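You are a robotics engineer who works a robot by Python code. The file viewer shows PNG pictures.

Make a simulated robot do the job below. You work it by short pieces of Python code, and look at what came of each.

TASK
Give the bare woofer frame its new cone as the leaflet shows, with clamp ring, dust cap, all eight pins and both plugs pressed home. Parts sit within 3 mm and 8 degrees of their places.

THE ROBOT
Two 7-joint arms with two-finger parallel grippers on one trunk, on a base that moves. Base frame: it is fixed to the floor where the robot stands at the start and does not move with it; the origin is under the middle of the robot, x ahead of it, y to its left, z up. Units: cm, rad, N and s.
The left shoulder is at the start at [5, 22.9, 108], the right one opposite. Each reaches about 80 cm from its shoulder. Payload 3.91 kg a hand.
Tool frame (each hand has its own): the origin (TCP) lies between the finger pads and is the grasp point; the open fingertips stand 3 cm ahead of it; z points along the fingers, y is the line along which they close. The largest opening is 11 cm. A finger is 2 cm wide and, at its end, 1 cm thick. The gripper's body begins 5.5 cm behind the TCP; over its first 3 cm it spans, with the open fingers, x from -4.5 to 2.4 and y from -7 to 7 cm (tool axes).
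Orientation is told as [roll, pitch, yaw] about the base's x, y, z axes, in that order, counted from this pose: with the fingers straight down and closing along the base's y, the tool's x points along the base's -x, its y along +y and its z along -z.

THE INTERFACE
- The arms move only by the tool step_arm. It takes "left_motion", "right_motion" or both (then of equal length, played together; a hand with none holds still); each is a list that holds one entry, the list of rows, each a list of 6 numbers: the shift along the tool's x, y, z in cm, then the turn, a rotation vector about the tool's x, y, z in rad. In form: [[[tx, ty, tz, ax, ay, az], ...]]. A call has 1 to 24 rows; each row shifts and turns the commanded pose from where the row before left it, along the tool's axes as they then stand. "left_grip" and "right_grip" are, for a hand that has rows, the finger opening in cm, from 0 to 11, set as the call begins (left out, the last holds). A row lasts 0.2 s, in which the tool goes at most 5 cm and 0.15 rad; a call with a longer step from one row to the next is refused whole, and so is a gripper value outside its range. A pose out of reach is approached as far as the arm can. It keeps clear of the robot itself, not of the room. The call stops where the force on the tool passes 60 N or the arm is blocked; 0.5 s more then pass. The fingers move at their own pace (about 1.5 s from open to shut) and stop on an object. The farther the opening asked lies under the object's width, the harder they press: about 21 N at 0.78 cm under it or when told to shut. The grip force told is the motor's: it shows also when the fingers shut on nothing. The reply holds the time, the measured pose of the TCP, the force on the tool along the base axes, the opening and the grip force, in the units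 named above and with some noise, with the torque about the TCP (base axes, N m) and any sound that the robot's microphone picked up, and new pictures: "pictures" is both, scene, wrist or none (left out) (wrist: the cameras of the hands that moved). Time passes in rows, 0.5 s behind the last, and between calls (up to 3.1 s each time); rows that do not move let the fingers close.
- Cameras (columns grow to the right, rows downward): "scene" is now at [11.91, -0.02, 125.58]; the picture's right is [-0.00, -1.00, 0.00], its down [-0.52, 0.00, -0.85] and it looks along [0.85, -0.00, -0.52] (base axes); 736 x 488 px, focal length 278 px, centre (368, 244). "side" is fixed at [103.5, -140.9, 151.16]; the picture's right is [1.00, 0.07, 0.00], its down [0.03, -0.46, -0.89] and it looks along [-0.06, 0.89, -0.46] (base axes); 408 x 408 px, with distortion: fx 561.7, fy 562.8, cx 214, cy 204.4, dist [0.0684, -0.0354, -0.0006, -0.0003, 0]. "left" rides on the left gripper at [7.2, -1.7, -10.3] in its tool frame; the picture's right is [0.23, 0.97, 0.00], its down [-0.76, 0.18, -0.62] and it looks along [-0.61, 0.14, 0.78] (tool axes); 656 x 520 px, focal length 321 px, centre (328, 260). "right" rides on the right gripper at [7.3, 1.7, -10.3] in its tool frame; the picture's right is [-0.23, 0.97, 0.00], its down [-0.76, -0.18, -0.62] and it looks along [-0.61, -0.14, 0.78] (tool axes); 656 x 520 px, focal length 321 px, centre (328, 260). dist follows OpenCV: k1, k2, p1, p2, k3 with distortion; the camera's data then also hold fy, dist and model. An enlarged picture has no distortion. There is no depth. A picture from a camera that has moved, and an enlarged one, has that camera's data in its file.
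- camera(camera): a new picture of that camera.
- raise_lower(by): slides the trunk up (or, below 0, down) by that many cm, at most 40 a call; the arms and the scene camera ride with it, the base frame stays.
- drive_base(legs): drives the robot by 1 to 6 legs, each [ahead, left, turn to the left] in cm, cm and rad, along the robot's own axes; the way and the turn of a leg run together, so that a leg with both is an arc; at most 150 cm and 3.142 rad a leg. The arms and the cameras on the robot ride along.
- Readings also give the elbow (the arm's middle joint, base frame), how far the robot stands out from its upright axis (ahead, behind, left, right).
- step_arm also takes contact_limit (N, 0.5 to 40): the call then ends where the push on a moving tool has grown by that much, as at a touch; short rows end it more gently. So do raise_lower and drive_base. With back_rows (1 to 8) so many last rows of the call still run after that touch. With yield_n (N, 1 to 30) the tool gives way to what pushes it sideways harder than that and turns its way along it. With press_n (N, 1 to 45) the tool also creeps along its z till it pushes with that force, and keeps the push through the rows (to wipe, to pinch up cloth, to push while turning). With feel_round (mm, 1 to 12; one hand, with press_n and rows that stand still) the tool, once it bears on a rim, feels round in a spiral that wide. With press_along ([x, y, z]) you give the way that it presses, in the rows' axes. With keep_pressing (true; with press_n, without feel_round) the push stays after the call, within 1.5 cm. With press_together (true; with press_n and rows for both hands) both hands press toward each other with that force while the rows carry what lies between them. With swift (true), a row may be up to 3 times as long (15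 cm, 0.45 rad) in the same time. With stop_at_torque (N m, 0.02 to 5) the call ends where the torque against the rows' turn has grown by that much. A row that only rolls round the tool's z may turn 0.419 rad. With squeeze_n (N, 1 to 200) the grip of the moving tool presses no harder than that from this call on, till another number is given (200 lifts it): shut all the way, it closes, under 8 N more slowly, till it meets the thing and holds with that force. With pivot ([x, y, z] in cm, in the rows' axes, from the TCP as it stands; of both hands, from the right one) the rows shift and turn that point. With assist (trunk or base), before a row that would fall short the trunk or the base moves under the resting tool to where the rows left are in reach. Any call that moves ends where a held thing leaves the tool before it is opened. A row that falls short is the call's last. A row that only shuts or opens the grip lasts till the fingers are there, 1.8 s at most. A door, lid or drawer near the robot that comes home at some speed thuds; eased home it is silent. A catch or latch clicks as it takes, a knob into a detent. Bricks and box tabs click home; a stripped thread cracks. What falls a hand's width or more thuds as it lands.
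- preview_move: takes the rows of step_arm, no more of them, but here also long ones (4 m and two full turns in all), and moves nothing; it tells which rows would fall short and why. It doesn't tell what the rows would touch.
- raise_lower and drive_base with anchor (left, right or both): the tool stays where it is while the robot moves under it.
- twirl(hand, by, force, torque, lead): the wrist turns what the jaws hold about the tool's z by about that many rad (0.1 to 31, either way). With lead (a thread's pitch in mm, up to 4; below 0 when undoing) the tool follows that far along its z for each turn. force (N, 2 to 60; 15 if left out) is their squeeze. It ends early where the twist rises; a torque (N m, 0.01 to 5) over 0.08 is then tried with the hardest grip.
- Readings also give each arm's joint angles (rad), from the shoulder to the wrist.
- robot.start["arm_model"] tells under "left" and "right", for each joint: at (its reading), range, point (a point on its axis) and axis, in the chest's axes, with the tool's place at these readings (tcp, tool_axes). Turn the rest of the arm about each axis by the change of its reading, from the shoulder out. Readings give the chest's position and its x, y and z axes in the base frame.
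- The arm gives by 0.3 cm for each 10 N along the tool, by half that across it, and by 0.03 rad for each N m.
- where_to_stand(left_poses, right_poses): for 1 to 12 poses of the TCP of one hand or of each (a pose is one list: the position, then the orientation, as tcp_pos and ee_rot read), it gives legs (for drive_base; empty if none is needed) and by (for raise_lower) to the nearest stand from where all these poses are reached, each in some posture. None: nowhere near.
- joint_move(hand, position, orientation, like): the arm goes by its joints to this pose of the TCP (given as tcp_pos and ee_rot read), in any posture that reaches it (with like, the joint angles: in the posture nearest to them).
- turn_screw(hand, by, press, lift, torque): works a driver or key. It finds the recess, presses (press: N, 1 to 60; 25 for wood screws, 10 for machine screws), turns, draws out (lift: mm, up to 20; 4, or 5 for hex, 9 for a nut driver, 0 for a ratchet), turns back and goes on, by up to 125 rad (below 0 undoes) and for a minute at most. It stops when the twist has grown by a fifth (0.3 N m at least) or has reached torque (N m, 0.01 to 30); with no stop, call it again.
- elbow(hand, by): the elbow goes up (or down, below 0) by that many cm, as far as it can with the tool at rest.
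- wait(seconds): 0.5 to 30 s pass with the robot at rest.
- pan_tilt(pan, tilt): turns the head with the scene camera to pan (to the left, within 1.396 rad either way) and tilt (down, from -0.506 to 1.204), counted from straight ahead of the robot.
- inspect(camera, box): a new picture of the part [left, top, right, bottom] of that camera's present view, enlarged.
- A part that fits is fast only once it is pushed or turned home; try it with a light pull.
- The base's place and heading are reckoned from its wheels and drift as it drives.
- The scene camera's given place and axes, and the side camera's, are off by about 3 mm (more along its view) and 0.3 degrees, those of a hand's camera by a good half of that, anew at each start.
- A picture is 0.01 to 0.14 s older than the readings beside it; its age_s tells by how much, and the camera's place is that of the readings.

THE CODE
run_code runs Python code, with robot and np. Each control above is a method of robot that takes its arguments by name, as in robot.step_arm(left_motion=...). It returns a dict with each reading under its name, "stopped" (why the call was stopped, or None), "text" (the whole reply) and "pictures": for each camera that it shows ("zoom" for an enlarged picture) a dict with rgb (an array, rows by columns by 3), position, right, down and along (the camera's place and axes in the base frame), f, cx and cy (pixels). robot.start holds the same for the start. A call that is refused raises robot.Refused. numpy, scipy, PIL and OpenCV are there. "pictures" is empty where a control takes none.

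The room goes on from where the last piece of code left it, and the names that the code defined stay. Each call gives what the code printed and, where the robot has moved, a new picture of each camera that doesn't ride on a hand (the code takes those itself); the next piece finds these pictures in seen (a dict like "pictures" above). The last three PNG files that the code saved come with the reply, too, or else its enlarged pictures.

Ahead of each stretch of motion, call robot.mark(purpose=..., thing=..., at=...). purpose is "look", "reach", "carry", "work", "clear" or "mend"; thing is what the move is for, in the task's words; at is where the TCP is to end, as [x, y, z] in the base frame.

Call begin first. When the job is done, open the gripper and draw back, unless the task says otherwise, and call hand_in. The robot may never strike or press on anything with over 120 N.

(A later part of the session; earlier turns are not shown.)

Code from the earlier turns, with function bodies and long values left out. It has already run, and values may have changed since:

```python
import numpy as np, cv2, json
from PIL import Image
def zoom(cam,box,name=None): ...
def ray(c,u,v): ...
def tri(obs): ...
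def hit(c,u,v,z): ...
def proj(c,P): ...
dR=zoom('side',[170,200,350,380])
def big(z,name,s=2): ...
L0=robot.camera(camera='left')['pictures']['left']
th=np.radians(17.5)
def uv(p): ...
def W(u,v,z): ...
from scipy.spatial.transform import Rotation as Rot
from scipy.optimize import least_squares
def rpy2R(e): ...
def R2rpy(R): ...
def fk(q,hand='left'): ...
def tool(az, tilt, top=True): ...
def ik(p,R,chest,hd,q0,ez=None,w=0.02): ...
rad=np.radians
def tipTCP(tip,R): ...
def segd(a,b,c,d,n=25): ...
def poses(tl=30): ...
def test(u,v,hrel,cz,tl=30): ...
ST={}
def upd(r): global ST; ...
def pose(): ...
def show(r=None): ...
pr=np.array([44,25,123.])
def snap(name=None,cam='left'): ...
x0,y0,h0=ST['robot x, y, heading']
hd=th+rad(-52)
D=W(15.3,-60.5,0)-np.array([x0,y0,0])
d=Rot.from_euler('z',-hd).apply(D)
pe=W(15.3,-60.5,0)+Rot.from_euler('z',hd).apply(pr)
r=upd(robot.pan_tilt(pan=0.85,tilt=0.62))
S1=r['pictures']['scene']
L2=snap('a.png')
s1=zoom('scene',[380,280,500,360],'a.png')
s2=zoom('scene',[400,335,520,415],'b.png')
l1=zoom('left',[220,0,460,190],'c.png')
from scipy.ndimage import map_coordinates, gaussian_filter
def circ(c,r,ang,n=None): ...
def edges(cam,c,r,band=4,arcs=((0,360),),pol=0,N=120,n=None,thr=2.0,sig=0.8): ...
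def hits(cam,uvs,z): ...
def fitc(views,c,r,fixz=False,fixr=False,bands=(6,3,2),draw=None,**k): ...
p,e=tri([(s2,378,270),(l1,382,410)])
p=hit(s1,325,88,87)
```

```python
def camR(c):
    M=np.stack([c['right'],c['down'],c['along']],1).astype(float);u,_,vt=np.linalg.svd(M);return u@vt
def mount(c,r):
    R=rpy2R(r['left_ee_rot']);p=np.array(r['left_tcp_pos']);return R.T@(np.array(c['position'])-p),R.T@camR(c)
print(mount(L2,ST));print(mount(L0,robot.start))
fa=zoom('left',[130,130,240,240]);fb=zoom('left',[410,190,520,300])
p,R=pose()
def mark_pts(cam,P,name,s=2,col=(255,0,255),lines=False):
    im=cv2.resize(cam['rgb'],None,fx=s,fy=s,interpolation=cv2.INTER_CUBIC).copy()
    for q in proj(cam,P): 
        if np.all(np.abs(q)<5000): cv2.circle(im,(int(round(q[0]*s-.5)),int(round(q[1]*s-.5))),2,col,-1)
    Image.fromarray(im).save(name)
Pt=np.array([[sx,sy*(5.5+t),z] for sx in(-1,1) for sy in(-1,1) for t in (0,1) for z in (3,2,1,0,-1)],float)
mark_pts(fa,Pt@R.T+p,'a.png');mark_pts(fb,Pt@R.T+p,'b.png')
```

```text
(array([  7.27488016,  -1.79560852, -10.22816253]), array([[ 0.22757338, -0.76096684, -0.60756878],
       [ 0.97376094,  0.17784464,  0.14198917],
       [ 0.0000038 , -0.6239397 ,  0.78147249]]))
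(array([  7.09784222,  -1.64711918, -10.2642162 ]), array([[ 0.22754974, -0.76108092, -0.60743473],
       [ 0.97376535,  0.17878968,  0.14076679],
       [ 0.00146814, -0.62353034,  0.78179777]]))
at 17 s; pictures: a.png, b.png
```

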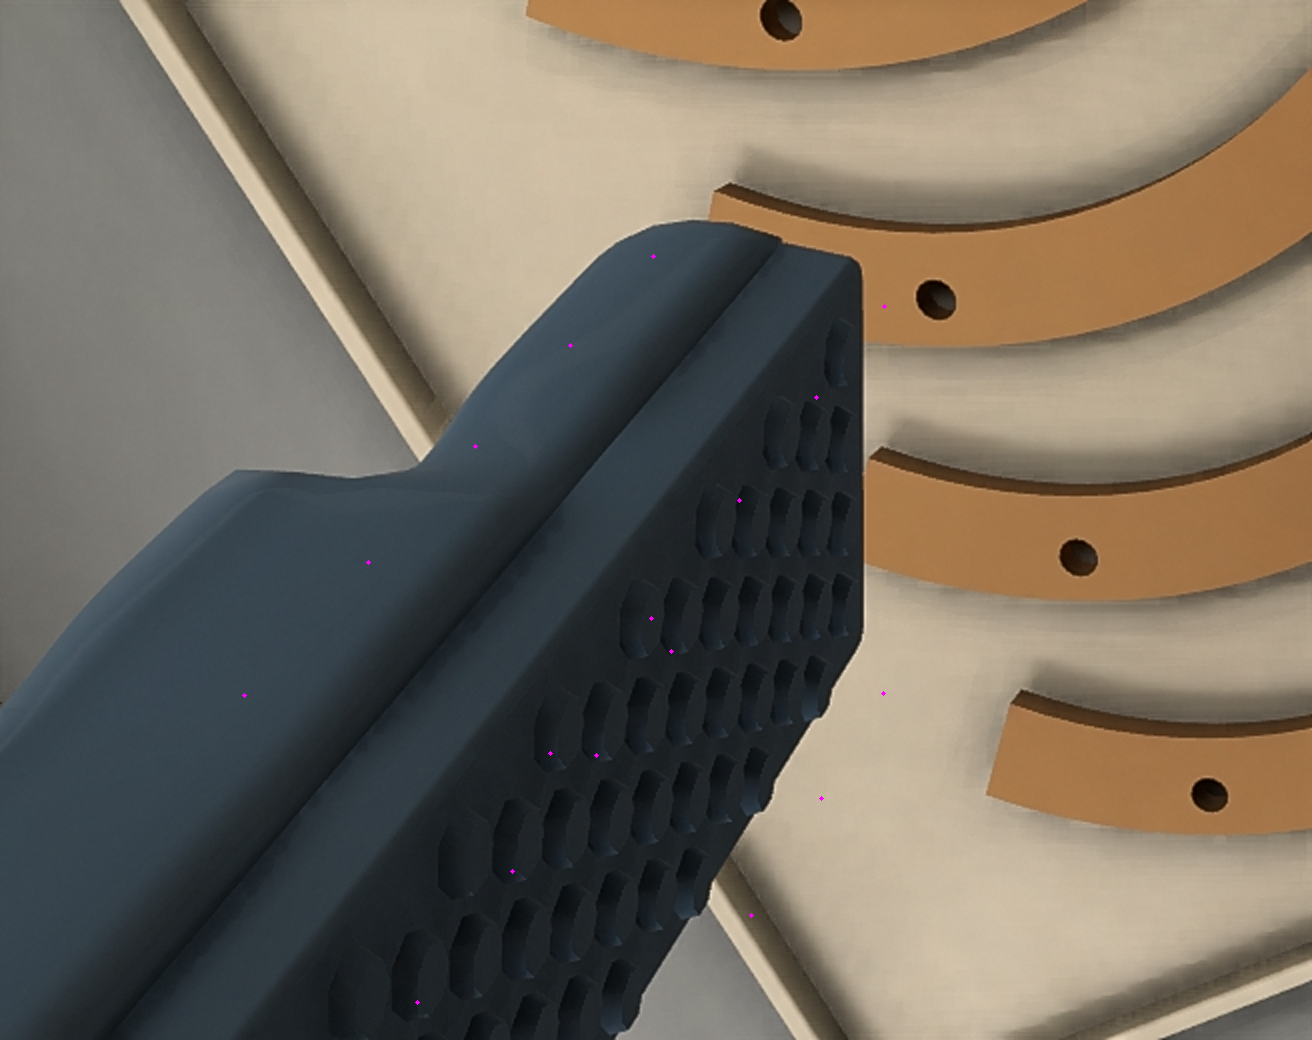

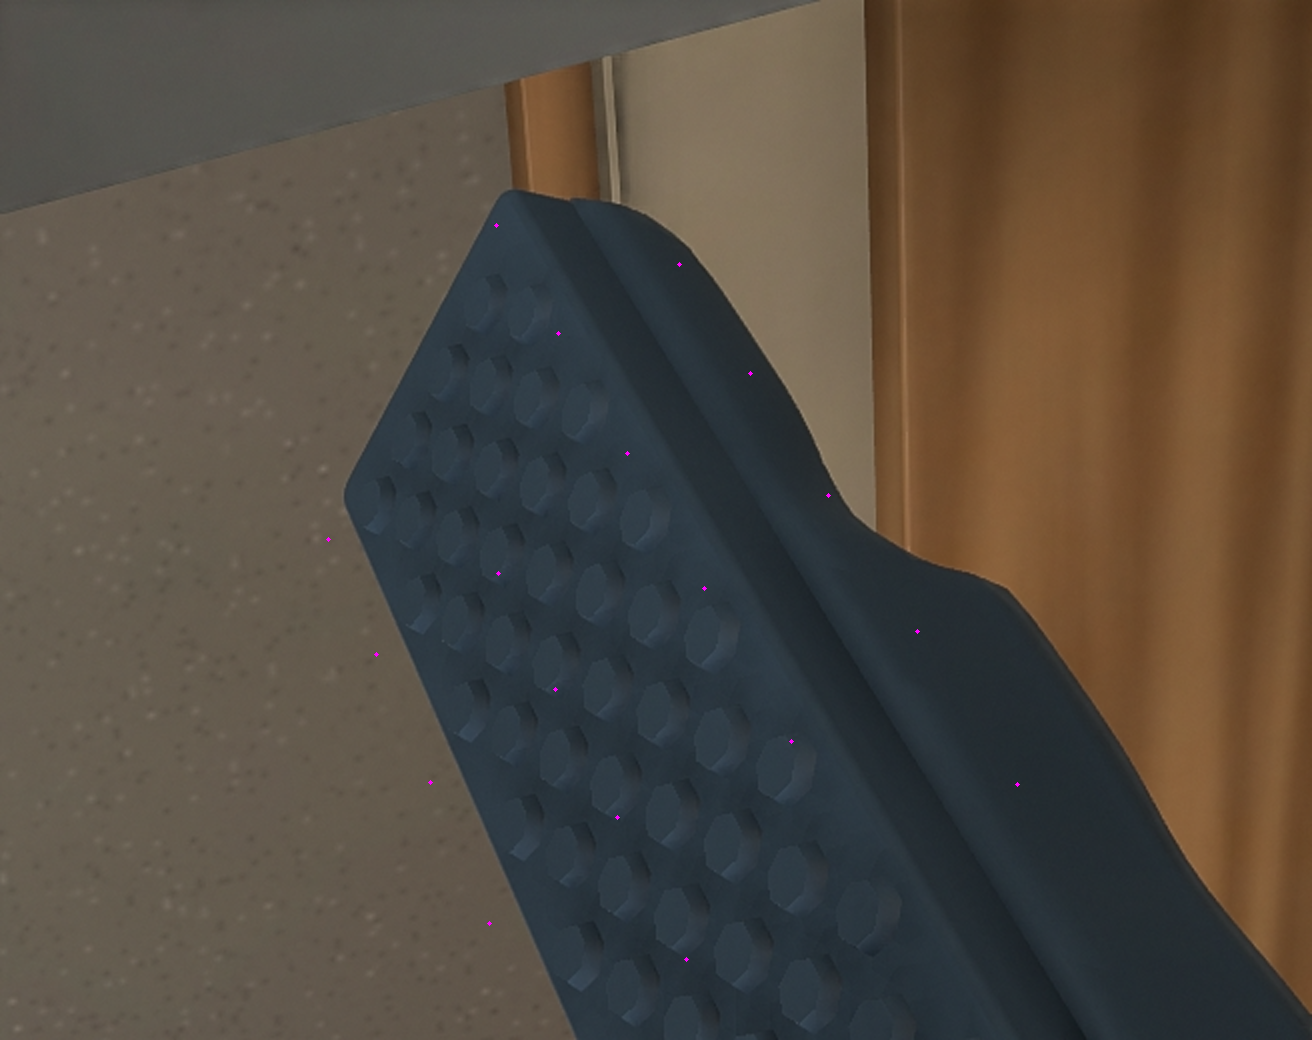

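```python
from scipy.spatial.transform import Slerp
from scipy.interpolate import CubicSpline, PchipInterpolator
MNT=[mount(L2,ST),mount(L0,robot.start)]
LOG=[]
def rows_for(wps,start=None,vmax=3.5,wmax=0.11,nmin=2,ease=True,n=None):
    p0,R0_=start or pose()
    Ps=np.array([p0]+[np.array(w[0],float) for w in wps]);Rs=[R0_]+[w[1] for w in wps]
    RR=Rot.from_matrix(np.array(Rs))
    cost=[max(np.linalg.norm(Ps[i+1]-Ps[i])/vmax,(RR[i].inv()*RR[i+1]).magnitude()/wmax,0.05) for i in range(len(wps))]
    s=np.r_[0,np.cumsum(cost)];N=n or max(nmin,int(np.ceil(s[-1]*(1.2 if ease else 1))))
    sp=PchipInterpolator(s,Ps) if len(wps)>1 else (lambda t: Ps[0]+(Ps[1]-Ps[0])*t/s[-1]);sl=Slerp(s,RR)
    while True:
        t=np.arange(1,N+1)/N
        if ease:
            w=np.minimum(np.minimum(np.arange(N)+1,N-np.arange(N)),2.5);t=np.cumsum(w)/w.sum()
        rows=[];p,R=p0,R0_;path=[]
        for ti in np.clip(t*s[-1],0,s[-1]):
            pn=sp(ti);Rn=sl(ti).as_matrix()
            rows.append([*(R.T@(pn-p)),*Rot.from_matrix(R.T@Rn).as_rotvec()]);p,R=pn,Rn;path.append((pn,Rn))
        a=np.array(rows)
        if np.linalg.norm(a[:,:3],axis=1).max()<4.9 and np.linalg.norm(a[:,3:],axis=1).max()<0.147: break
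        N+=1
    return [[float(x) for x in r] for r in rows],path
def step(rows,grip=None,quiet=False,**k):
    r=None
    for i in range(0,len(rows),24):
        kk=dict(k)
        if grip is not None and i==0: kk['left_grip']=float(grip)
        r=upd(robot.step_arm(left_motion=[rows[i:i+24]],**kk));LOG.append(r)
        if r['stopped']: break
    if not quiet: show(r)
    return r
def go(wps,grip=None,check=True,vmax=3.5,wmax=0.11,nmin=2,ease=True,start=None,n=None,**k):
    rows,path=rows_for(wps,start=start,vmax=vmax,wmax=wmax,nmin=nmin,ease=ease,n=n)
    if check:
        t=robot.preview_move(left_motion=[rows[:24]])['text']
        if 'every row is in reach' not in t: raise RuntimeError(t)
    return step(rows,grip=grip,**k)
def look(name=None):
    c=snap(name);MNT.append(mount(c,ST));return c
coil=np.array([98.8,-56.0,86.6])
Rc=tool(th+rad(-25),rad(25))
def at(G,R,g): return np.array(G,float)-R[:,2]*(3-g)   # TCP when the point g behind the fingertips is at G
tgt=at(coil+[0,0,-1.0],Rc,1.2)
robot.mark(purpose='reach',thing='voice coil',at=list(tgt))
go([(tgt+[-3,0,17],tool(th+rad(-25),rad(21)))],grip=6.0)
L3=look('a.png');print(MNT[-1][0])
```

```text
t 19.3 stop None tcp [95.16, -55.94, 104.23] [0.001, 0.364, 3.007] F [-0.8, 0.0, -0.4] gap 6.04 0.0 
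   q [1.906, 0.937, -2.091, 1.716, -1.77, 1.183, 1.304] elb [ 67.44 -50.01 129.72] chest [32.72, -51.99, 123.93]
   >> ["left joints allow a turn about the tool's z of: [4.189, -1.745]"]
[  7.22348001  -1.68116988 -10.25159033]
at 19 s; pictures: scene, side, a.png
```

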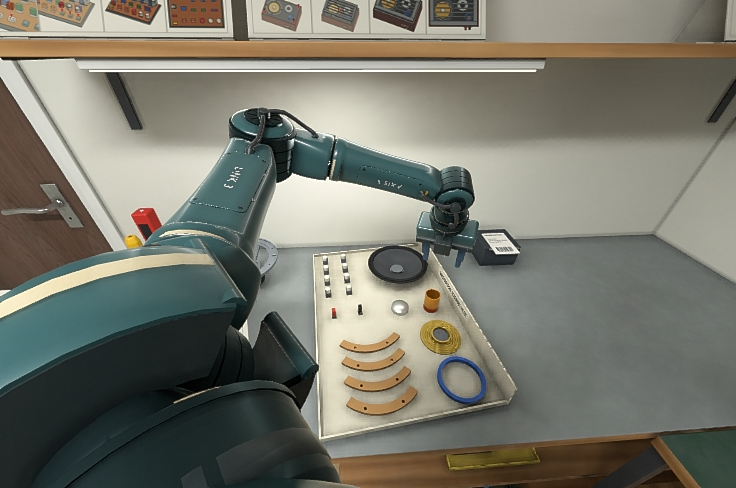

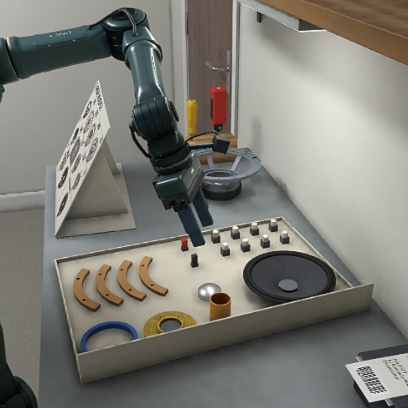

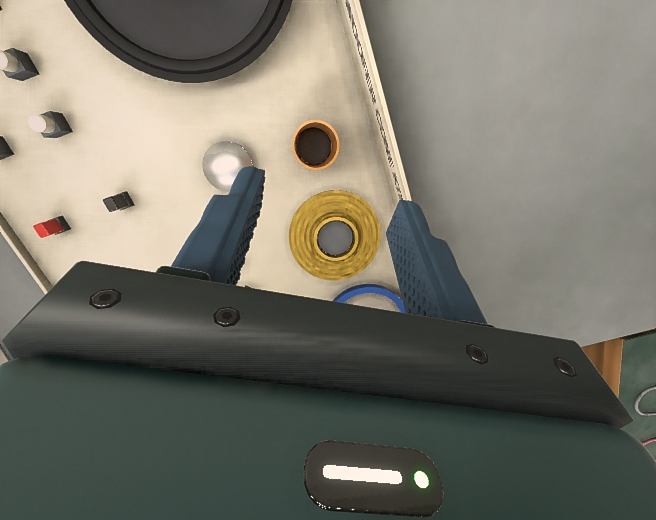

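```python
def zat(P,half,cam='left',ref=None,name=None):
    ref=ref or robot.camera(camera=cam)['pictures'][cam]
    u,v=proj(ref,P)[0];Z=(np.array(P)-np.array(ref['position']))@np.array(ref['along']);h=half*ref['f']/Z
    H,Wd=ref['rgb'].shape[:2]
    hx=max(h,H/12)*Wd/H;hy=max(h,H/12)
    u=np.clip(u,hx,Wd-hx);v=np.clip(v,hy,H-hy)
    return zoom(cam,[max(0,u-hx),max(0,v-hy),min(Wd,u+hx),min(H,v+hy)],name)
l3a=zat(coil,3,name='a.png');l3b=zat([90.3,-59.2,82],5.5,name='b.png');l3c=zoom('left',[0,0,330,260],'c.png')
p=hit(L3,316.5,144.5,86.3);print(p)
fitc([l3a],p,1.9,fixz=True,bands=(10,4,2));fitc([l3a,s1],[98.9,-56,86.3],1.9,bands=(10,4,2),draw='d.png')
fitc([l3b,l1],[90.3,-59.1,82.2],2.43,pol=-1,bands=(8,4,2))
fitc([l3b,s1],[90.3,-59.1,82.2],2.43,pol=-1,bands=(8,4,2))
fitc([l3b,l1],[90.3,-59.1,81.5],4.95,bands=(8,4,2))
```

```text
[ 99.42242757 -56.08705472  86.3       ]
  circle [ 99.334 -56.033  86.3  ] r 1.886 n [120] med res 0.001
  circle [ 99.076 -56.162  86.529] r 1.806 n [55, 120] med res 0.008
  circle [ 90.27  -58.979  82.039] r 2.461 n [40, 120] med res 0.006
  circle [ 90.277 -59.174  81.951] r 2.433 n [25, 120] med res 0.008
  circle [ 90.279 -58.99   81.064] r 5.16 n [75, 120] med res 0.008
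at 19 s; pictures: a.png, b.png, c.png
```

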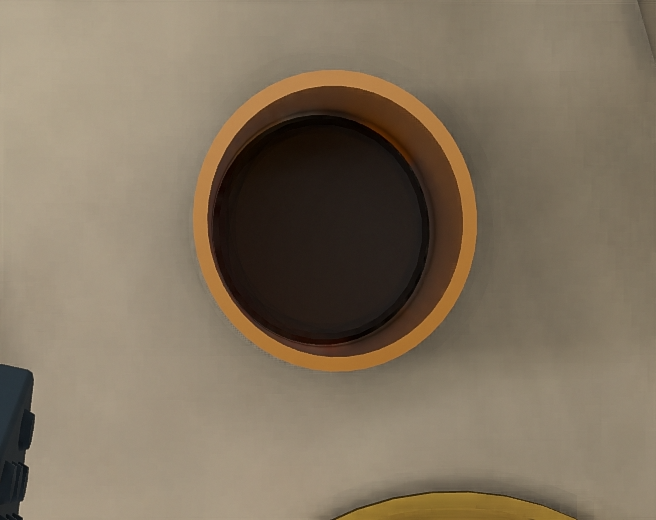

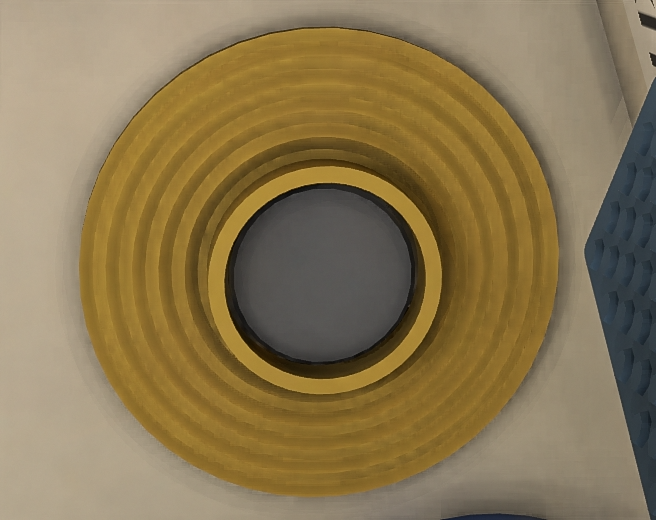

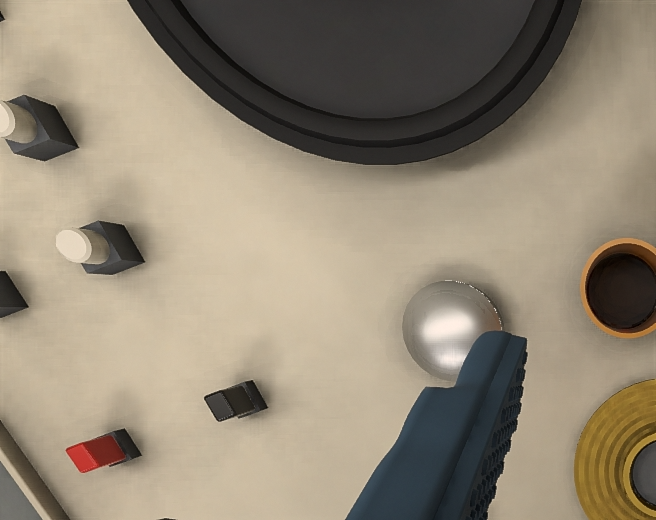

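```python
fc=zoom('left',[185,150,295,260]);fd=zoom('left',[365,180,475,290]);big(fc,'a.png');big(fd,'b.png')
l3d=zoom('left',[40,0,320,222]);l3e=zat([95.9,-47.9,82],3);l3f=zoom('left',[0,30,170,260])
print(ST['left_finger_gap'],[m[0].round(3) for m in MNT])
```

```text
6.04 [array([  7.275,  -1.796, -10.228]), array([  7.098,  -1.647, -10.264]), array([  7.223,  -1.681, -10.252])]
at 19 s; pictures: a.png, b.png
```

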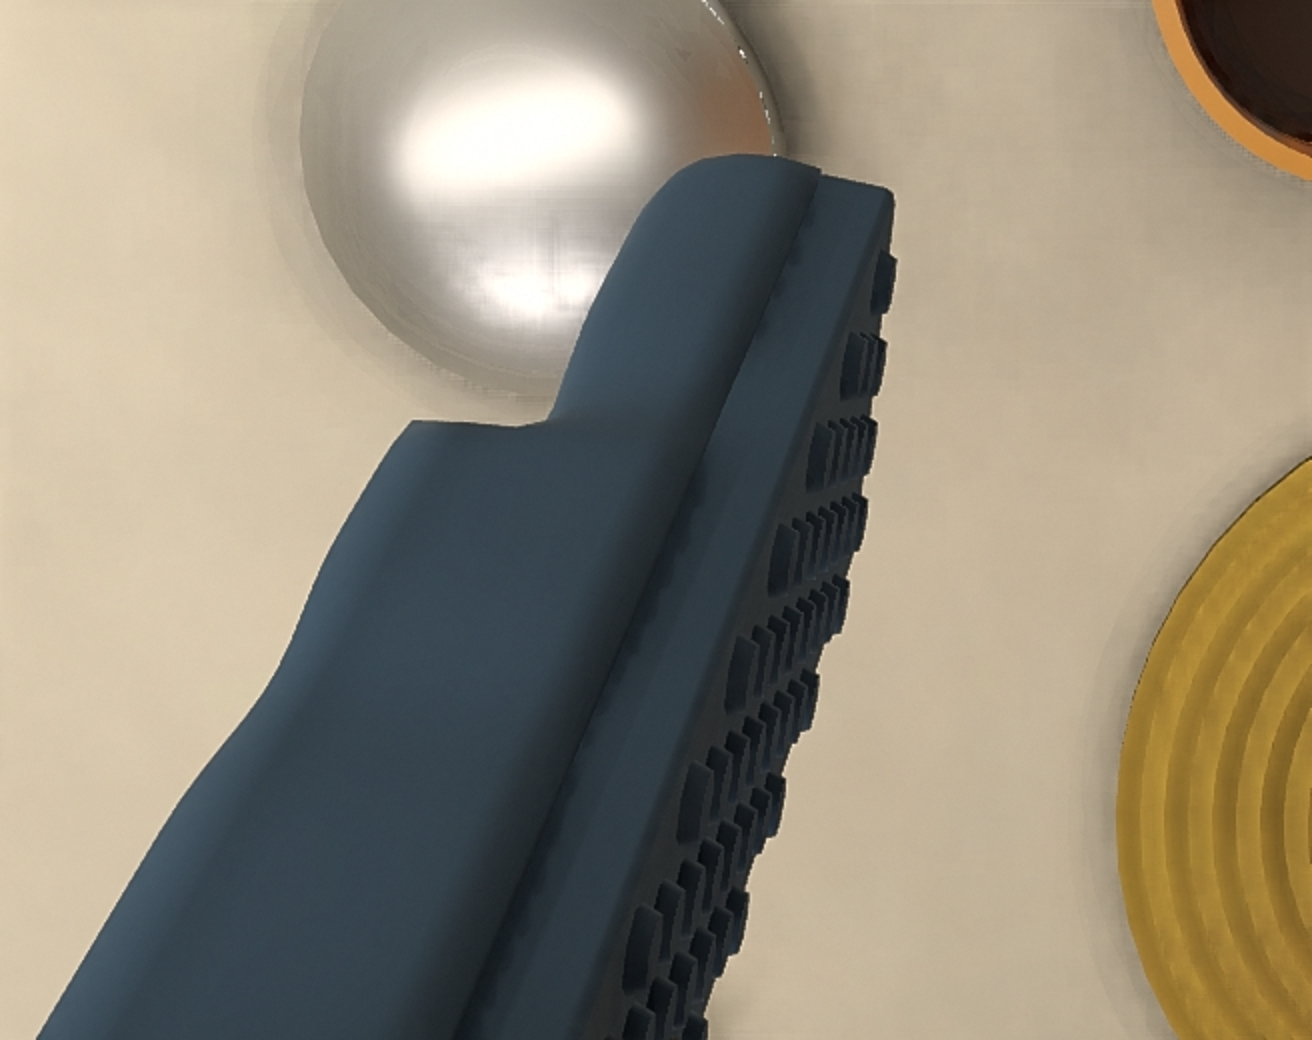

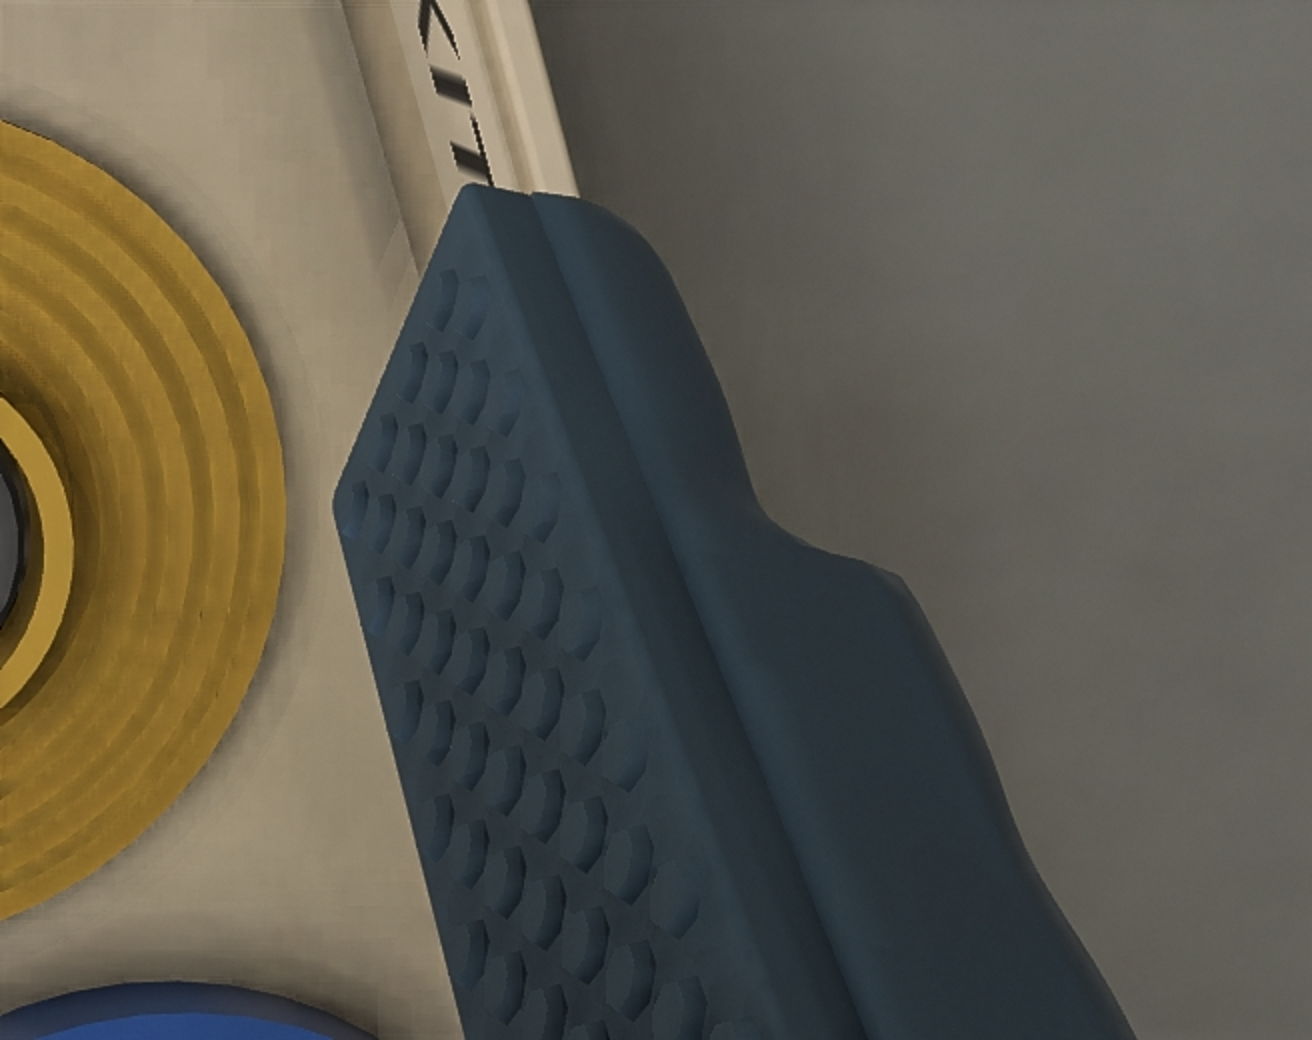

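```python
def meanmount():
    return np.mean([m[0] for m in MNT],0),Rot.from_matrix(np.array([m[1] for m in MNT])).mean().as_matrix()
mp,mR=meanmount()
FO=[(fa,11,-1,1,862,259),(fa,11,-1,-1,862,640),(fb,11,1,1,507,187),(fb,11,1,-1,342,496),(fc,6,-1,1,896,190),(fd,6,1,1,466,181),(fd,6,1,-1,331,505)]
def fres(x):
    out=[]
    for c,g,sy,sx,u,v in FO:
        P=mR.T@(np.array([sx*x[3],sy*(g/2+x[4]),3])-x[:3]);out+=[c['cx']+c['f']*P[0]/P[2]-u/2,c['cy']+c['f']*P[1]/P[2]-v/2]
    return np.array(out)
s=least_squares(fres,[*mp,1,0.1]);print(mp,s.x,s.fun.round(1))
go([(tgt+[0,0,5.5],Rc)])
L4=look('a.png');l4a=zat(coil,3);
fitc([l3a,l4a],[99.33,-56.03,86.3],1.886,bands=(20,8,3,2),pol=-1,draw='b.png')
```

```text
[  7.19873413  -1.70796586 -10.24798969] [  7.15332987  -1.74823067 -10.47682076   0.98070395   0.12808976] [ 0.1 -0.8  0.3 -0.5 -0.2  0.9 -0.   0.8 -0.  -0.5 -0.4  0.4  0.2 -0.1]
t 20.7 stop None tcp [97.92, -55.62, 92.65] [-0.003, 0.439, 3.012] F [0.5, 0.5, 0.7] gap 6.04 0.0 
   q [1.662, 0.853, -2.166, 1.557, -2.002, 0.925, 1.436] elb [ 67.67 -53.27 124.94] chest [32.73, -51.99, 123.88]
   >> ["left joints allow a turn about the tool's z of: [4.538, -1.571]"]
  circle [ 99.251 -55.905  89.142] r 1.9 n [111, 16] med res 0.002
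at 21 s; pictures: scene, side, a.png
```

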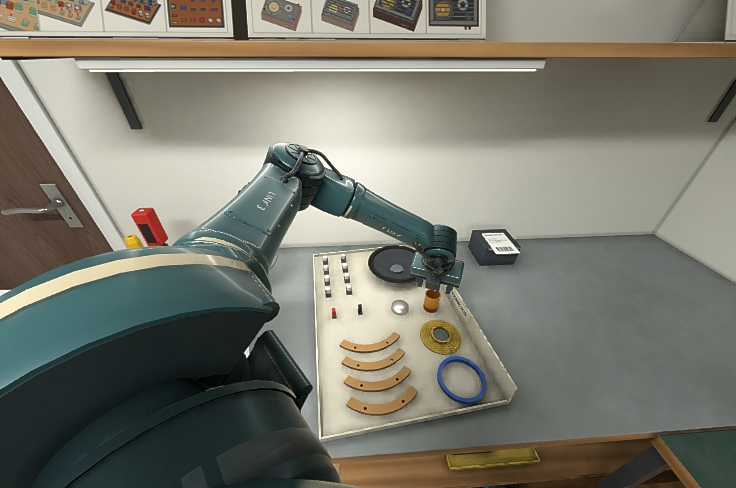

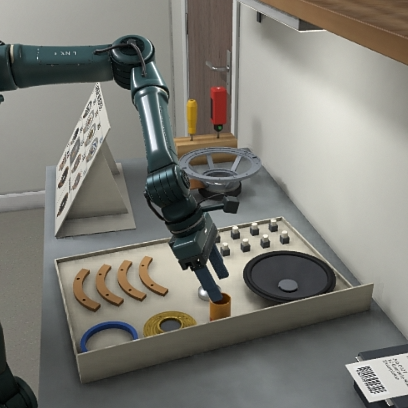

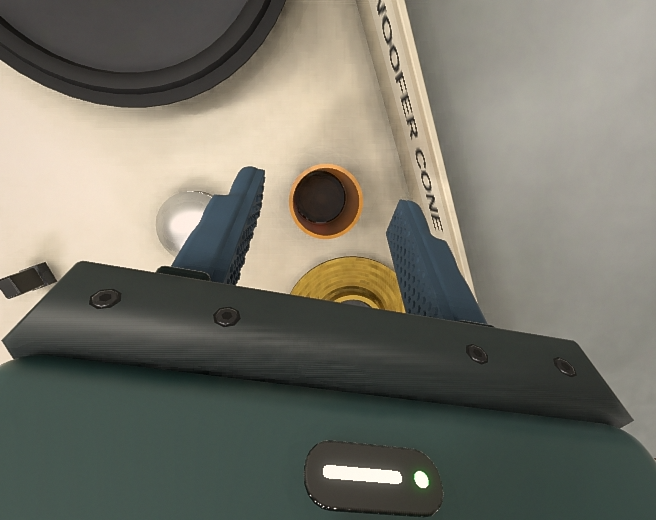

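```python
CAMP=s.x[:3].copy();CAMR=np.zeros(3)   # true camera place in the tool frame, small rotation in camera axes
def toolpose(c):
    c=c.get('raw',c);mp,mR=meanmount();R=camR(c)@mR.T;return np.array(c['position'])-R@mp,R
def fx(c):
    c=c.get('raw',c);p,R=toolpose(c);M=camR(c)@Rot.from_rotvec(CAMR).as_matrix()
    d=dict(c);d.update(position=p+R@CAMP,right=M[:,0],down=M[:,1],along=M[:,2],raw=c);return d
print([m[0].round(3) for m in MNT])
for v in (l3a,l4a): fitc([fx(v)],[99.35,-56.03,86.4],1.89,fixz=True,bands=(14,6,2),pol=1)
cc,rc=fitc([fx(l3a),fx(l4a)],[99.35,-56.03,86.4],1.89,bands=(14,6,3,2),pol=1,draw='b.png')
fitc([fx(l3b),fx(l1)],[90.3,-59.1,82.2],2.43,pol=-1,bands=(8,4,2),arcs=((0,360),))
print(toolpose(L4)[0],ST['left_tcp_pos'],tgt+[0,0,5.5])
```

```text
[array([  7.275,  -1.796, -10.228]), array([  7.098,  -1.647, -10.264]), array([  7.223,  -1.681, -10.252]), array([  7.314,  -1.531, -10.337])]
  circle [ 99.205 -55.931  86.4  ] r 1.89 n [120] med res 0.002
  circle [ 99.463 -55.983  86.4  ] r 1.818 n [29] med res 0.01
  circle [ 99.224 -55.96   85.751] r 1.93 n [120, 9] med res 0.002
  circle [ 90.171 -58.868  82.357] r 2.455 n [37, 120] med res 0.005
[ 97.94845678 -55.76301887  92.74835449] [97.92, -55.62, 92.65] [ 98.04579513 -55.90070705  92.73135402]
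at 21 s; pictures: none, as the robot has not moved
```

```python
def scale(c,P): return c['f']/((np.array(P)-np.array(c['position']))@np.array(c['along']))
def blob(c,fn,z,near=None):
    hsv=cv2.cvtColor(cv2.GaussianBlur(c['rgb'],(3,3),0),cv2.COLOR_RGB2HSV).astype(int);m=fn(hsv[...,0],hsv[...,1],hsv[...,2]).astype(np.uint8)
    cs,_=cv2.findContours(m,cv2.RETR_EXTERNAL,cv2.CHAIN_APPROX_NONE)
    k=max(cs,key=cv2.contourArea)[:,0,:]+.5
    P=hits(c,k,z)[:,:2];c0=P.mean(0)
    s=least_squares(lambda x:np.linalg.norm(P-x[:2],axis=1)-x[2],[*c0,np.linalg.norm(P-c0,axis=1).mean()],loss='cauchy',f_scale=.03)
    return np.array([*s.x[:2],z]),s.x[2]
orange=lambda h,s,v:(h>6)&(h<19)&(s>120)&(v>110)
for zz in (86,86.4,86.8):
    print(zz,blob(fx(l3a),orange,zz),blob(fx(l4a),orange,zz))
Image.fromarray(l4a['rgb']).save('a.png')
```

```text
86 (array([ 99.21248257, -55.95511739,  86.        ]), np.float64(2.1226268208799426)) (array([ 99.01467344, -56.14443896,  86.        ]), np.float64(2.2035926624254145))
86.4 (array([ 99.2009222 , -55.93706833,  86.4       ]), np.float64(2.0948311589724264)) (array([ 99.03879989, -56.10650553,  86.4       ]), np.float64(2.157867746883231))
86.8 (array([ 99.1893618 , -55.91901926,  86.8       ]), np.float64(2.067035498935631)) (array([ 99.06292616, -56.06857237,  86.8       ]), np.float64(2.1121426753787724))
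at 21 s; pictures: a.png
```

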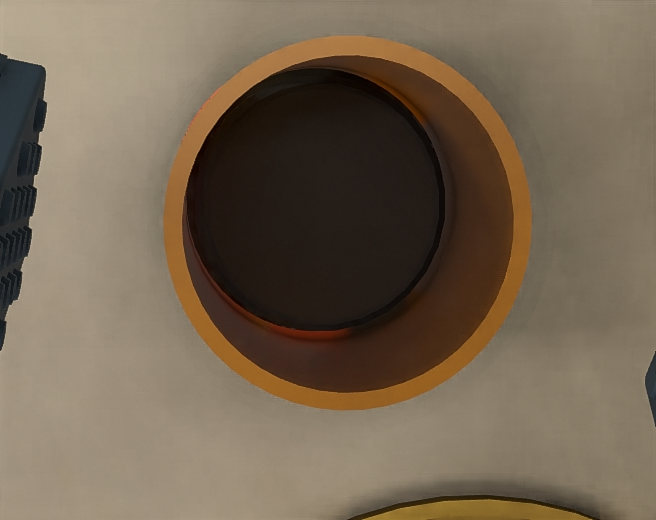

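```python
for v,c0,r0 in ((l3a,[99.2,-55.94,86.4],2.095),(l4a,[99.04,-56.1,86.4],2.158)):
    fitc([fx(v)],c0,r0,fixz=True,bands=(5,2),pol=0)
    fitc([fx(v)],c0,r0*.9,fixz=True,bands=(5,2),pol=1)
print('head');fitc([s1],[98.6,-56.12,87],1.99,fixz=True,bands=(3,2),pol=0,arcs=((-90,90),));fitc([s1],[98.6,-56.12,87],1.79,fixz=True,bands=(3,2),pol=1)
dC=zoom('side',[190,275,258,343])
for zz in (86,87):
    print(zz,blob(dC,orange,zz))
fitc([dR],hit(dR,114,223,87),1.8,fixz=True,bands=(3,2),pol=1)
print({k:v for k,v in l3a.items() if k!='rgb'});print({k:v for k,v in l4a.items() if k!='rgb'})
```

```text
circle [ 99.206 -55.931  86.4  ] r 2.101 n [120] med res 0.001
  circle [ 99.205 -55.931  86.4  ] r 1.89 n [120] med res 0.001
  circle [ 99.041 -56.104  86.4  ] r 2.163 n [120] med res 0.002
  circle [ 99.039 -56.106  86.4  ] r 1.946 n [120] med res 0.001
head
  circle [ 98.577 -56.119  87.   ] r 2.004 n [60] med res 0.004
  circle [ 98.596 -56.122  87.   ] r 1.791 n [120] med res 0.006
86 (array([ 98.88560807, -57.34113662,  86.        ]), np.float64(1.9643716695231896))
87 (array([ 98.95627339, -58.62374854,  87.        ]), np.float64(1.934472777567507))
  circle [ 98.831 -55.013  87.   ] r 1.818 n [120] med res 0.01
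{'position': array([ 98.46, -54.68, 116.38]), 'right': array([ 0.0796, -0.9934,  0.0826]), 'down': array([-0.9492, -0.0501,  0.3105]), 'along': array([-0.3043, -0.1032, -0.9469]), 'f': 1920.9, 'cx': 408.7, 'cy': 908.5, 'age_s': 0.029}
{'position': array([100.32, -54.42, 105.12]), 'right': array([ 0.0798, -0.9924,  0.0944]), 'down': array([-0.969 , -0.055 ,  0.2405]), 'along': array([-0.2335, -0.1106, -0.966 ]), 'f': 1597.2, 'cx': 357.8, 'cy': 513.5, 'age_s': 0.03}
at 21 s; pictures: 104_zoom.png
```

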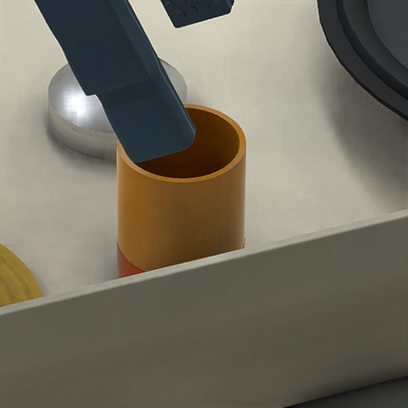

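```python
def c3(c,pts,z):
    P=hits(c,np.array(pts,float),z)[:,:2];c0=P.mean(0)
    s=least_squares(lambda x:np.linalg.norm(P-x[:2],axis=1)-x[2],[*c0,np.linalg.norm(P-c0,axis=1).mean()])
    return np.array([*s.x[:2],z]),s.x[2]
def fit1(c,pts,z,**k):
    c0,r0=c3(c,pts,z);return fitc([c],c0,r0,fixz=True,**{'bands':(4,2),**k})
z0=83
a1=fit1(fx(l3b),[(208,280),(442,280),(325,166),(325,394)],z0,pol=-1)
a2=fit1(fx(l1),[(264,195),(360,195),(312,140),(312,252)],z0,pol=-1,bands=(3,2))
a3=fit1(s1,[(314,325),(435,340),(365,282),(385,382)],z0,pol=-1,bands=(3,2))
for a_,c_ in ((a1,fx(l3b)),(a2,fx(l1)),(a3,s1)):
    h=c_['position'][2]-z0
    print([(zz,(c_['position']+(a_[0]-c_['position'])*(c_['position'][2]-zz)/h).round(2)[:2],round(a_[1]*(c_['position'][2]-zz)/h,3)) for zz in (82,83,84)])
```

```text
circle [ 89.935 -58.915  83.   ] r 2.444 n [120] med res 0.002
  circle [ 90.15  -58.833  83.   ] r 2.425 n [120] med res 0.005
  circle [ 89.447 -59.038  83.   ] r 2.39 n [120] med res 0.007
[(82, array([ 89.68, -59.04]), np.float64(2.517)), (83, array([ 89.93, -58.91]), np.float64(2.444)), (84, array([ 90.19, -58.79]), np.float64(2.371))]
[(82, array([ 90.18, -58.89]), np.float64(2.472)), (83, array([ 90.15, -58.83]), np.float64(2.425)), (84, array([ 90.12, -58.78]), np.float64(2.378))]
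[(82, array([ 90.24, -59.17]), np.float64(2.431)), (83, array([ 89.45, -59.04]), np.float64(2.39)), (84, array([ 88.66, -58.91]), np.float64(2.349))]
at 21 s; pictures: none, as the robot has not moved
```

```python
for i in range(5):
    upd(robot.wait(seconds=0.5));c=look();print(ST['left_tcp_pos'],ST['left_ee_rot'],c['position'],c['along'],ST['chest position'],ST['left_contact_force'])
print(meanmount()[0])
l4b=zat([99.1,-56,87.8],3);fitc([fx(l4b)],[99.13,-55.97,87.84],2.0,fixr=True,bands=(6,2))
```

```text
[97.9, -55.64, 92.7] [-0.003, 0.441, 3.012] [100.3  -54.43 105.17] [-0.2327 -0.1108 -0.9662] [32.72, -51.99, 123.88] [0.3, -1.0, 0.2]
[97.83, -55.77, 92.73] [-0.002, 0.441, 3.012] [100.32 -54.23 105.07] [-0.233  -0.1101 -0.9662] [32.72, -51.99, 123.88] [-0.7, 0.7, 0.1]
[97.83, -55.76, 92.73] [-0.002, 0.441, 3.012] [100.32 -54.23 105.07] [-0.233  -0.1101 -0.9662] [32.72, -51.99, 123.88] [0.0, -0.2, 0.7]
[97.83, -55.76, 92.72] [-0.002, 0.441, 3.012] [100.32 -54.23 105.06] [-0.2331 -0.1101 -0.9662] [32.72, -51.99, 123.88] [0.4, -0.5, -0.1]
[97.83, -55.77, 92.72] [-0.002, 0.441, 3.012] [100.32 -54.23 105.06] [-0.2331 -0.11   -0.9662] [32.72, -51.99, 123.88] [0.2, -0.7, -0.3]
[  7.28075014  -1.73923806 -10.23891882]
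  circle [ 99.123 -56.017  87.553] r 2.0 n [39] med res 0.009
at 23 s; pictures: scene, side, 116_zoom.png
```

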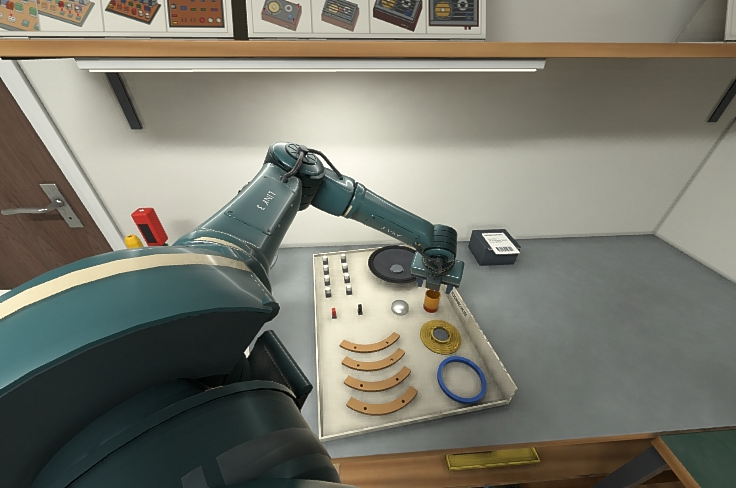

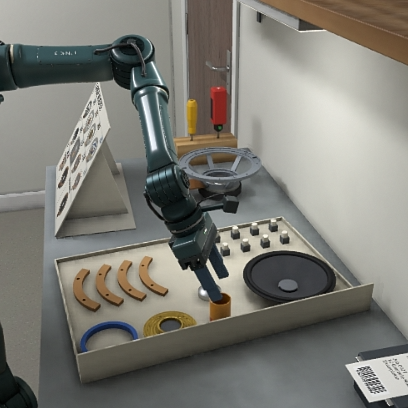

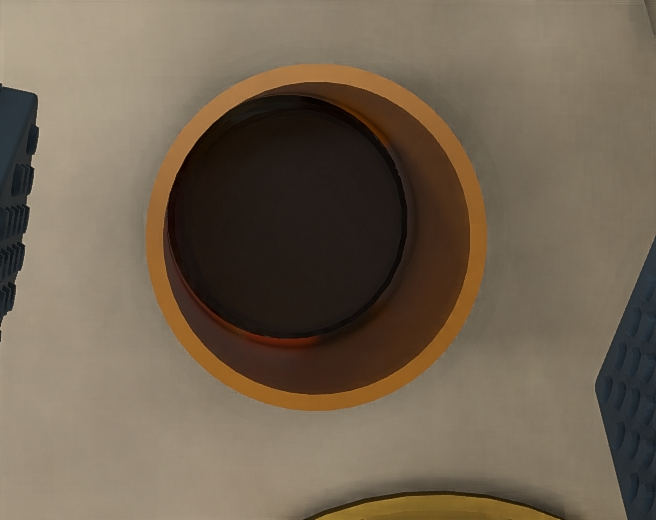

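```python
MP=np.array([7.22,-1.70,-10.27]);MR=meanmount()[1];PO=None
def upd(r):
    global ST,PO
    if 'left_tcp_pos' in r: ST=r;PO=None
    return r
def pose():
    global PO
    if PO is None:
        c=robot.camera(camera='left')['pictures']['left']
        R1=rpy2R(ST['left_ee_rot']);R2=camR(c)@MR.T;R=Rot.from_matrix(np.array([R1,R2])).mean().as_matrix()
        PO=((np.array(ST['left_tcp_pos'])+np.array(c['position'])-R@MP)/2,R)
    return PO
def fx(c):
    if 'tp' in c: p,R=c['tp']
    else: p,R=pose()
    M=R@MR@Rot.from_rotvec(CAMR).as_matrix()
    d=dict(c);d.update(position=p+R@CAMP,right=M[:,0],down=M[:,1],along=M[:,2],tp=(p,R));return d
def look(name=None): return fx(snap(name))
def zl(P,half,name=None): return fx(zat(P,half,ref=look(),name=name))
def totool(P): p,R=pose();return R.T@(np.array(P)-p)
def toworld(P): p,R=pose();return R@np.array(P)+p
PO=None
v=zl([99.1,-56,87.8],3);c0,r0=blob(v,orange,87.8);coil,_=fitc([v],c0,2.0,fixr=True,bands=(6,3,2))
tgt=at(coil+[0,0,-1.0],Rc,1.2)
robot.mark(purpose='reach',thing='voice coil',at=list(tgt))
go([(tgt,Rc)],vmax=1.5)
step([[0]*6],grip=0,squeeze_n=14)
look('a.png');
```

```text
circle [ 99.091 -55.872  87.712] r 2.0 n [120] med res 0.001
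t 24.4 stop None tcp [98.36, -55.88, 88.37] [0.0, 0.43, 3.015] F [-0.2, 0.0, 0.1] gap 6.04 0.0 
   q [1.531, 0.813, -2.122, 1.454, -2.046, 0.864, 1.438] elb [ 67.28 -54.39 122.  ] chest [32.73, -51.99, 123.98]
   >> ["left joints allow a turn about the tool's z of: [4.538, -1.745]"]
t 25.6 stop None tcp [98.36, -55.88, 88.37] [0.0, 0.43, 3.015] F [-0.6, -1.0, 0.1] gap 3.9 12.6 
   q [1.531, 0.813, -2.122, 1.454, -2.044, 0.864, 1.438] elb [ 67.28 -54.39 122.  ] chest [32.72, -51.99, 123.98]
   >> ["left joints allow a turn about the tool's z of: [4.538, -1.745]"]
at 26 s; pictures: scene, side, a.png
```

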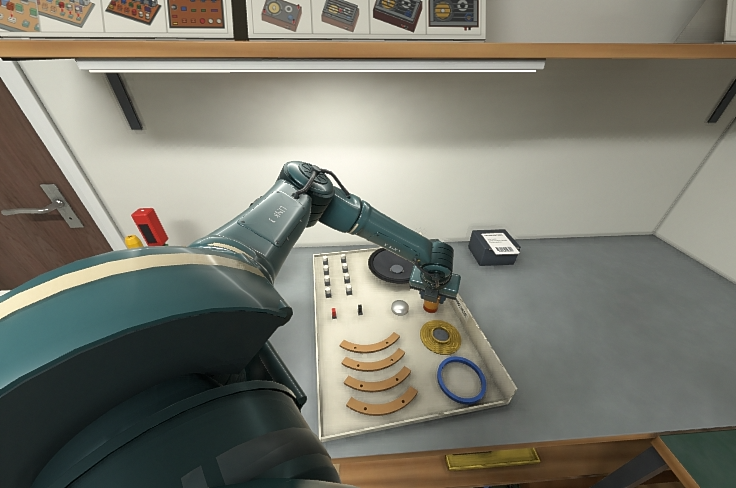

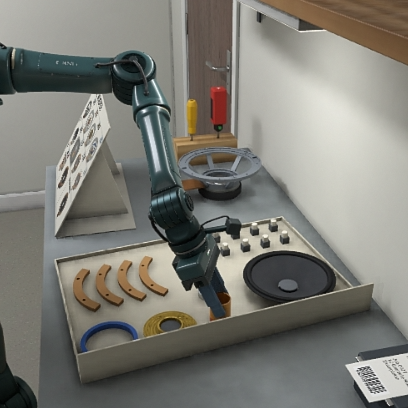

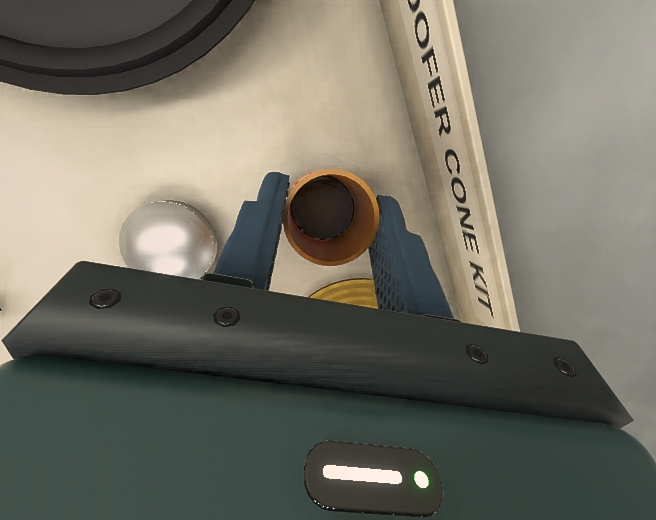

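```python
LT1,LT2=np.array([71.6,-23.2,109]),np.array([59.6,16.7,109])
def chestpose():
    A=np.array(ST['chest axes']);return np.array(ST['chest position']),ST['robot x, y, heading'][2]
def simpath(wps,every=3,verbose=True):
    rows,path=rows_for(wps);q=np.array(ST['left_joint angles']);ch,hd=chestpose();out=[]
    for i,(p,R) in enumerate(path):
        q,e,pts=ik(p,R,ch,hd,q)
        cl=min(segd(pts[1],pts[3],LT1,LT2),segd(pts[3],pts[5],LT1,LT2),segd(pts[5],p,LT1,LT2))
        out.append((e,cl))
        if verbose and (i%every==0 or i==len(path)-1): print(i,f'e={e:.2f}',q.round(2),'elb',uv(pts[3]).round(0),'wr',uv(pts[5]).round(0),f'd={np.linalg.norm(pts[5]-pts[1]):.1f} clr={cl:.1f}')
    o=np.array(out);print('max err',o[:,0].max().round(2),'min clr',o[:,1].min().round(1),'rows',len(rows))
v=zl(coil,2.6);c1,_=fitc([v],coil,2.0,fixr=True,bands=(14,6,2),pol=0,arcs=((-60,50),(130,230)));coilT=totool(c1);coilN=pose()[1].T@[0,0,1];print(coilT,coilN)
Rf=tool(th+rad(15),rad(25));FC=np.array([95.6,1.2,90.6])
p,R=pose()
wps=[(p+[0,0,4],Rc),(p+[-2,3,12],Rc),(W(82,-55,104),tool(th+rad(-5),rad(25))),(FC+[-5.5,-2.5,14],Rf)]
simpath(wps+[(FC+[-.7,-.4,-1],Rf)])
```

```text
circle [ 99.084 -55.869  87.727] r 2.0 n [69] med res 0.001
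[ 0.40435214 -0.02757191  0.92205914] [ 0.41735658 -0.00044402 -0.9087427 ]
0 e=0.00 [ 1.56  0.83 -2.12  1.48 -2.03  0.89  1.43] elb [ 68. -54. 123.] wr [ 70. -79. 107.] d=47.8 clr=16.8
3 e=0.00 [ 1.76  0.97 -2.09  1.69 -1.96  1.06  1.36] elb [ 68. -49. 127.] wr [ 69. -77. 116.] d=43.4 clr=17.9
6 e=0.00 [ 1.86  1.16 -2.09  1.85 -1.97  1.18  1.36] elb [ 67. -43. 127.] wr [ 69. -72. 119.] d=40.0 clr=17.4
9 e=0.00 [ 1.94  1.46 -2.08  1.94 -2.    1.27  1.27] elb [ 64. -35. 125.] wr [ 71. -64. 121.] d=37.7 clr=15.5
12 e=0.00 [ 1.98  1.74 -2.02  1.95 -2.03  1.34  1.09] elb [ 60. -28. 122.] wr [ 74. -55. 121.] d=37.6 clr=12.7
15 e=0.00 [ 1.98  1.98 -1.91  1.89 -2.04  1.38  0.89] elb [ 54. -24. 119.] wr [ 76. -45. 122.] d=39.0 clr=11.0
18 e=0.00 [ 1.97  2.13 -1.8   1.74 -2.03  1.37  0.68] elb [ 50. -22. 118.] wr [ 77. -36. 122.] d=42.4 clr=10.4
21 e=0.00 [ 1.96  2.16 -1.75  1.61 -2.04  1.37  0.63] elb [ 49. -22. 118.] wr [ 78. -30. 122.] d=45.3 clr=10.4
24 e=0.00 [ 2.01  2.12 -1.96  1.44 -2.04  1.17  0.61] elb [ 51. -23. 117.] wr [ 80. -29. 116.] d=48.4 clr=7.6
27 e=0.00 [ 2.08  1.93 -2.39  1.17 -1.88  0.82  0.65] elb [ 55. -25. 118.] wr [ 83. -30. 107.] d=53.0 clr=6.0
max err 0.0 min clr 6.0 rows 28
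at 26 s; pictures: 128_zoom.png
```

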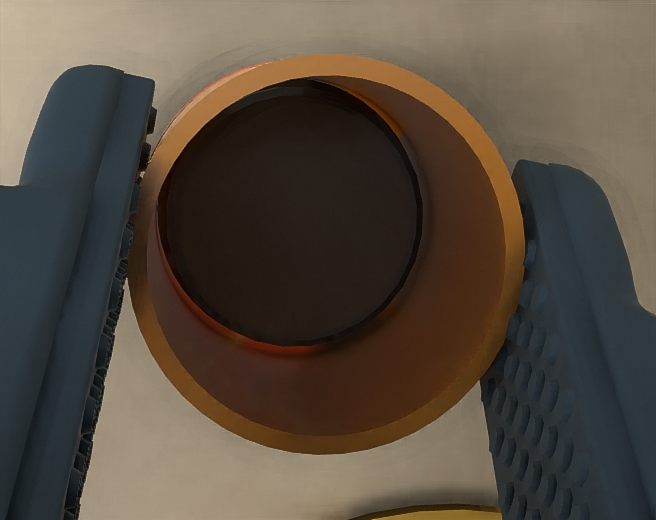

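```python
robot.mark(purpose='carry',thing='voice coil',at=list(FC+[-.7,-.4,-1]))
upd(robot.raise_lower(by=4.0));show()
p,R=pose()
wps=[(p+[-2,3,9],Rc),(W(83,-56,106),tool(th+rad(-5),rad(25)))]
simpath(wps,every=50)
go(wps);L5=look('a.png')
```

```text
t 26.7 stop None tcp [98.3, -55.78, 92.33] [-0.001, 0.428, 3.015] F [0.2, -0.6, 1.0] gap 3.9 12.3 
   q [1.531, 0.812, -2.124, 1.452, -2.044, 0.862, 1.438] elb [ 67.32 -54.57 125.82] chest [32.77, -51.95, 128.07]
0 e=0.00 [ 1.57  0.84 -2.12  1.5  -2.04  0.89  1.44] elb [ 68. -54. 127.] wr [ 70. -79. 111.] d=47.3 clr=20.3
11 e=0.00 [ 1.93  1.7  -2.05  1.89 -2.05  1.26  1.12] elb [ 60. -29. 126.] wr [ 75. -55. 123.] d=38.9 clr=16.8
max err 0.0 min clr 16.8 rows 12
t 29.5 stop None tcp [95.98, -28.45, 105.99] [0.003, 0.44, -2.926] F [-0.3, 0.1, 0.2] gap 3.9 13.0 
   q [1.874, 1.705, -1.991, 1.897, -2.042, 1.255, 1.115] elb [ 59.97 -29.17 126.29] chest [32.54, -51.84, 128.01]
   >> ["left joints allow a turn about the tool's z of: [4.014, -1.92]"]
at 30 s; pictures: scene, side, a.png
```

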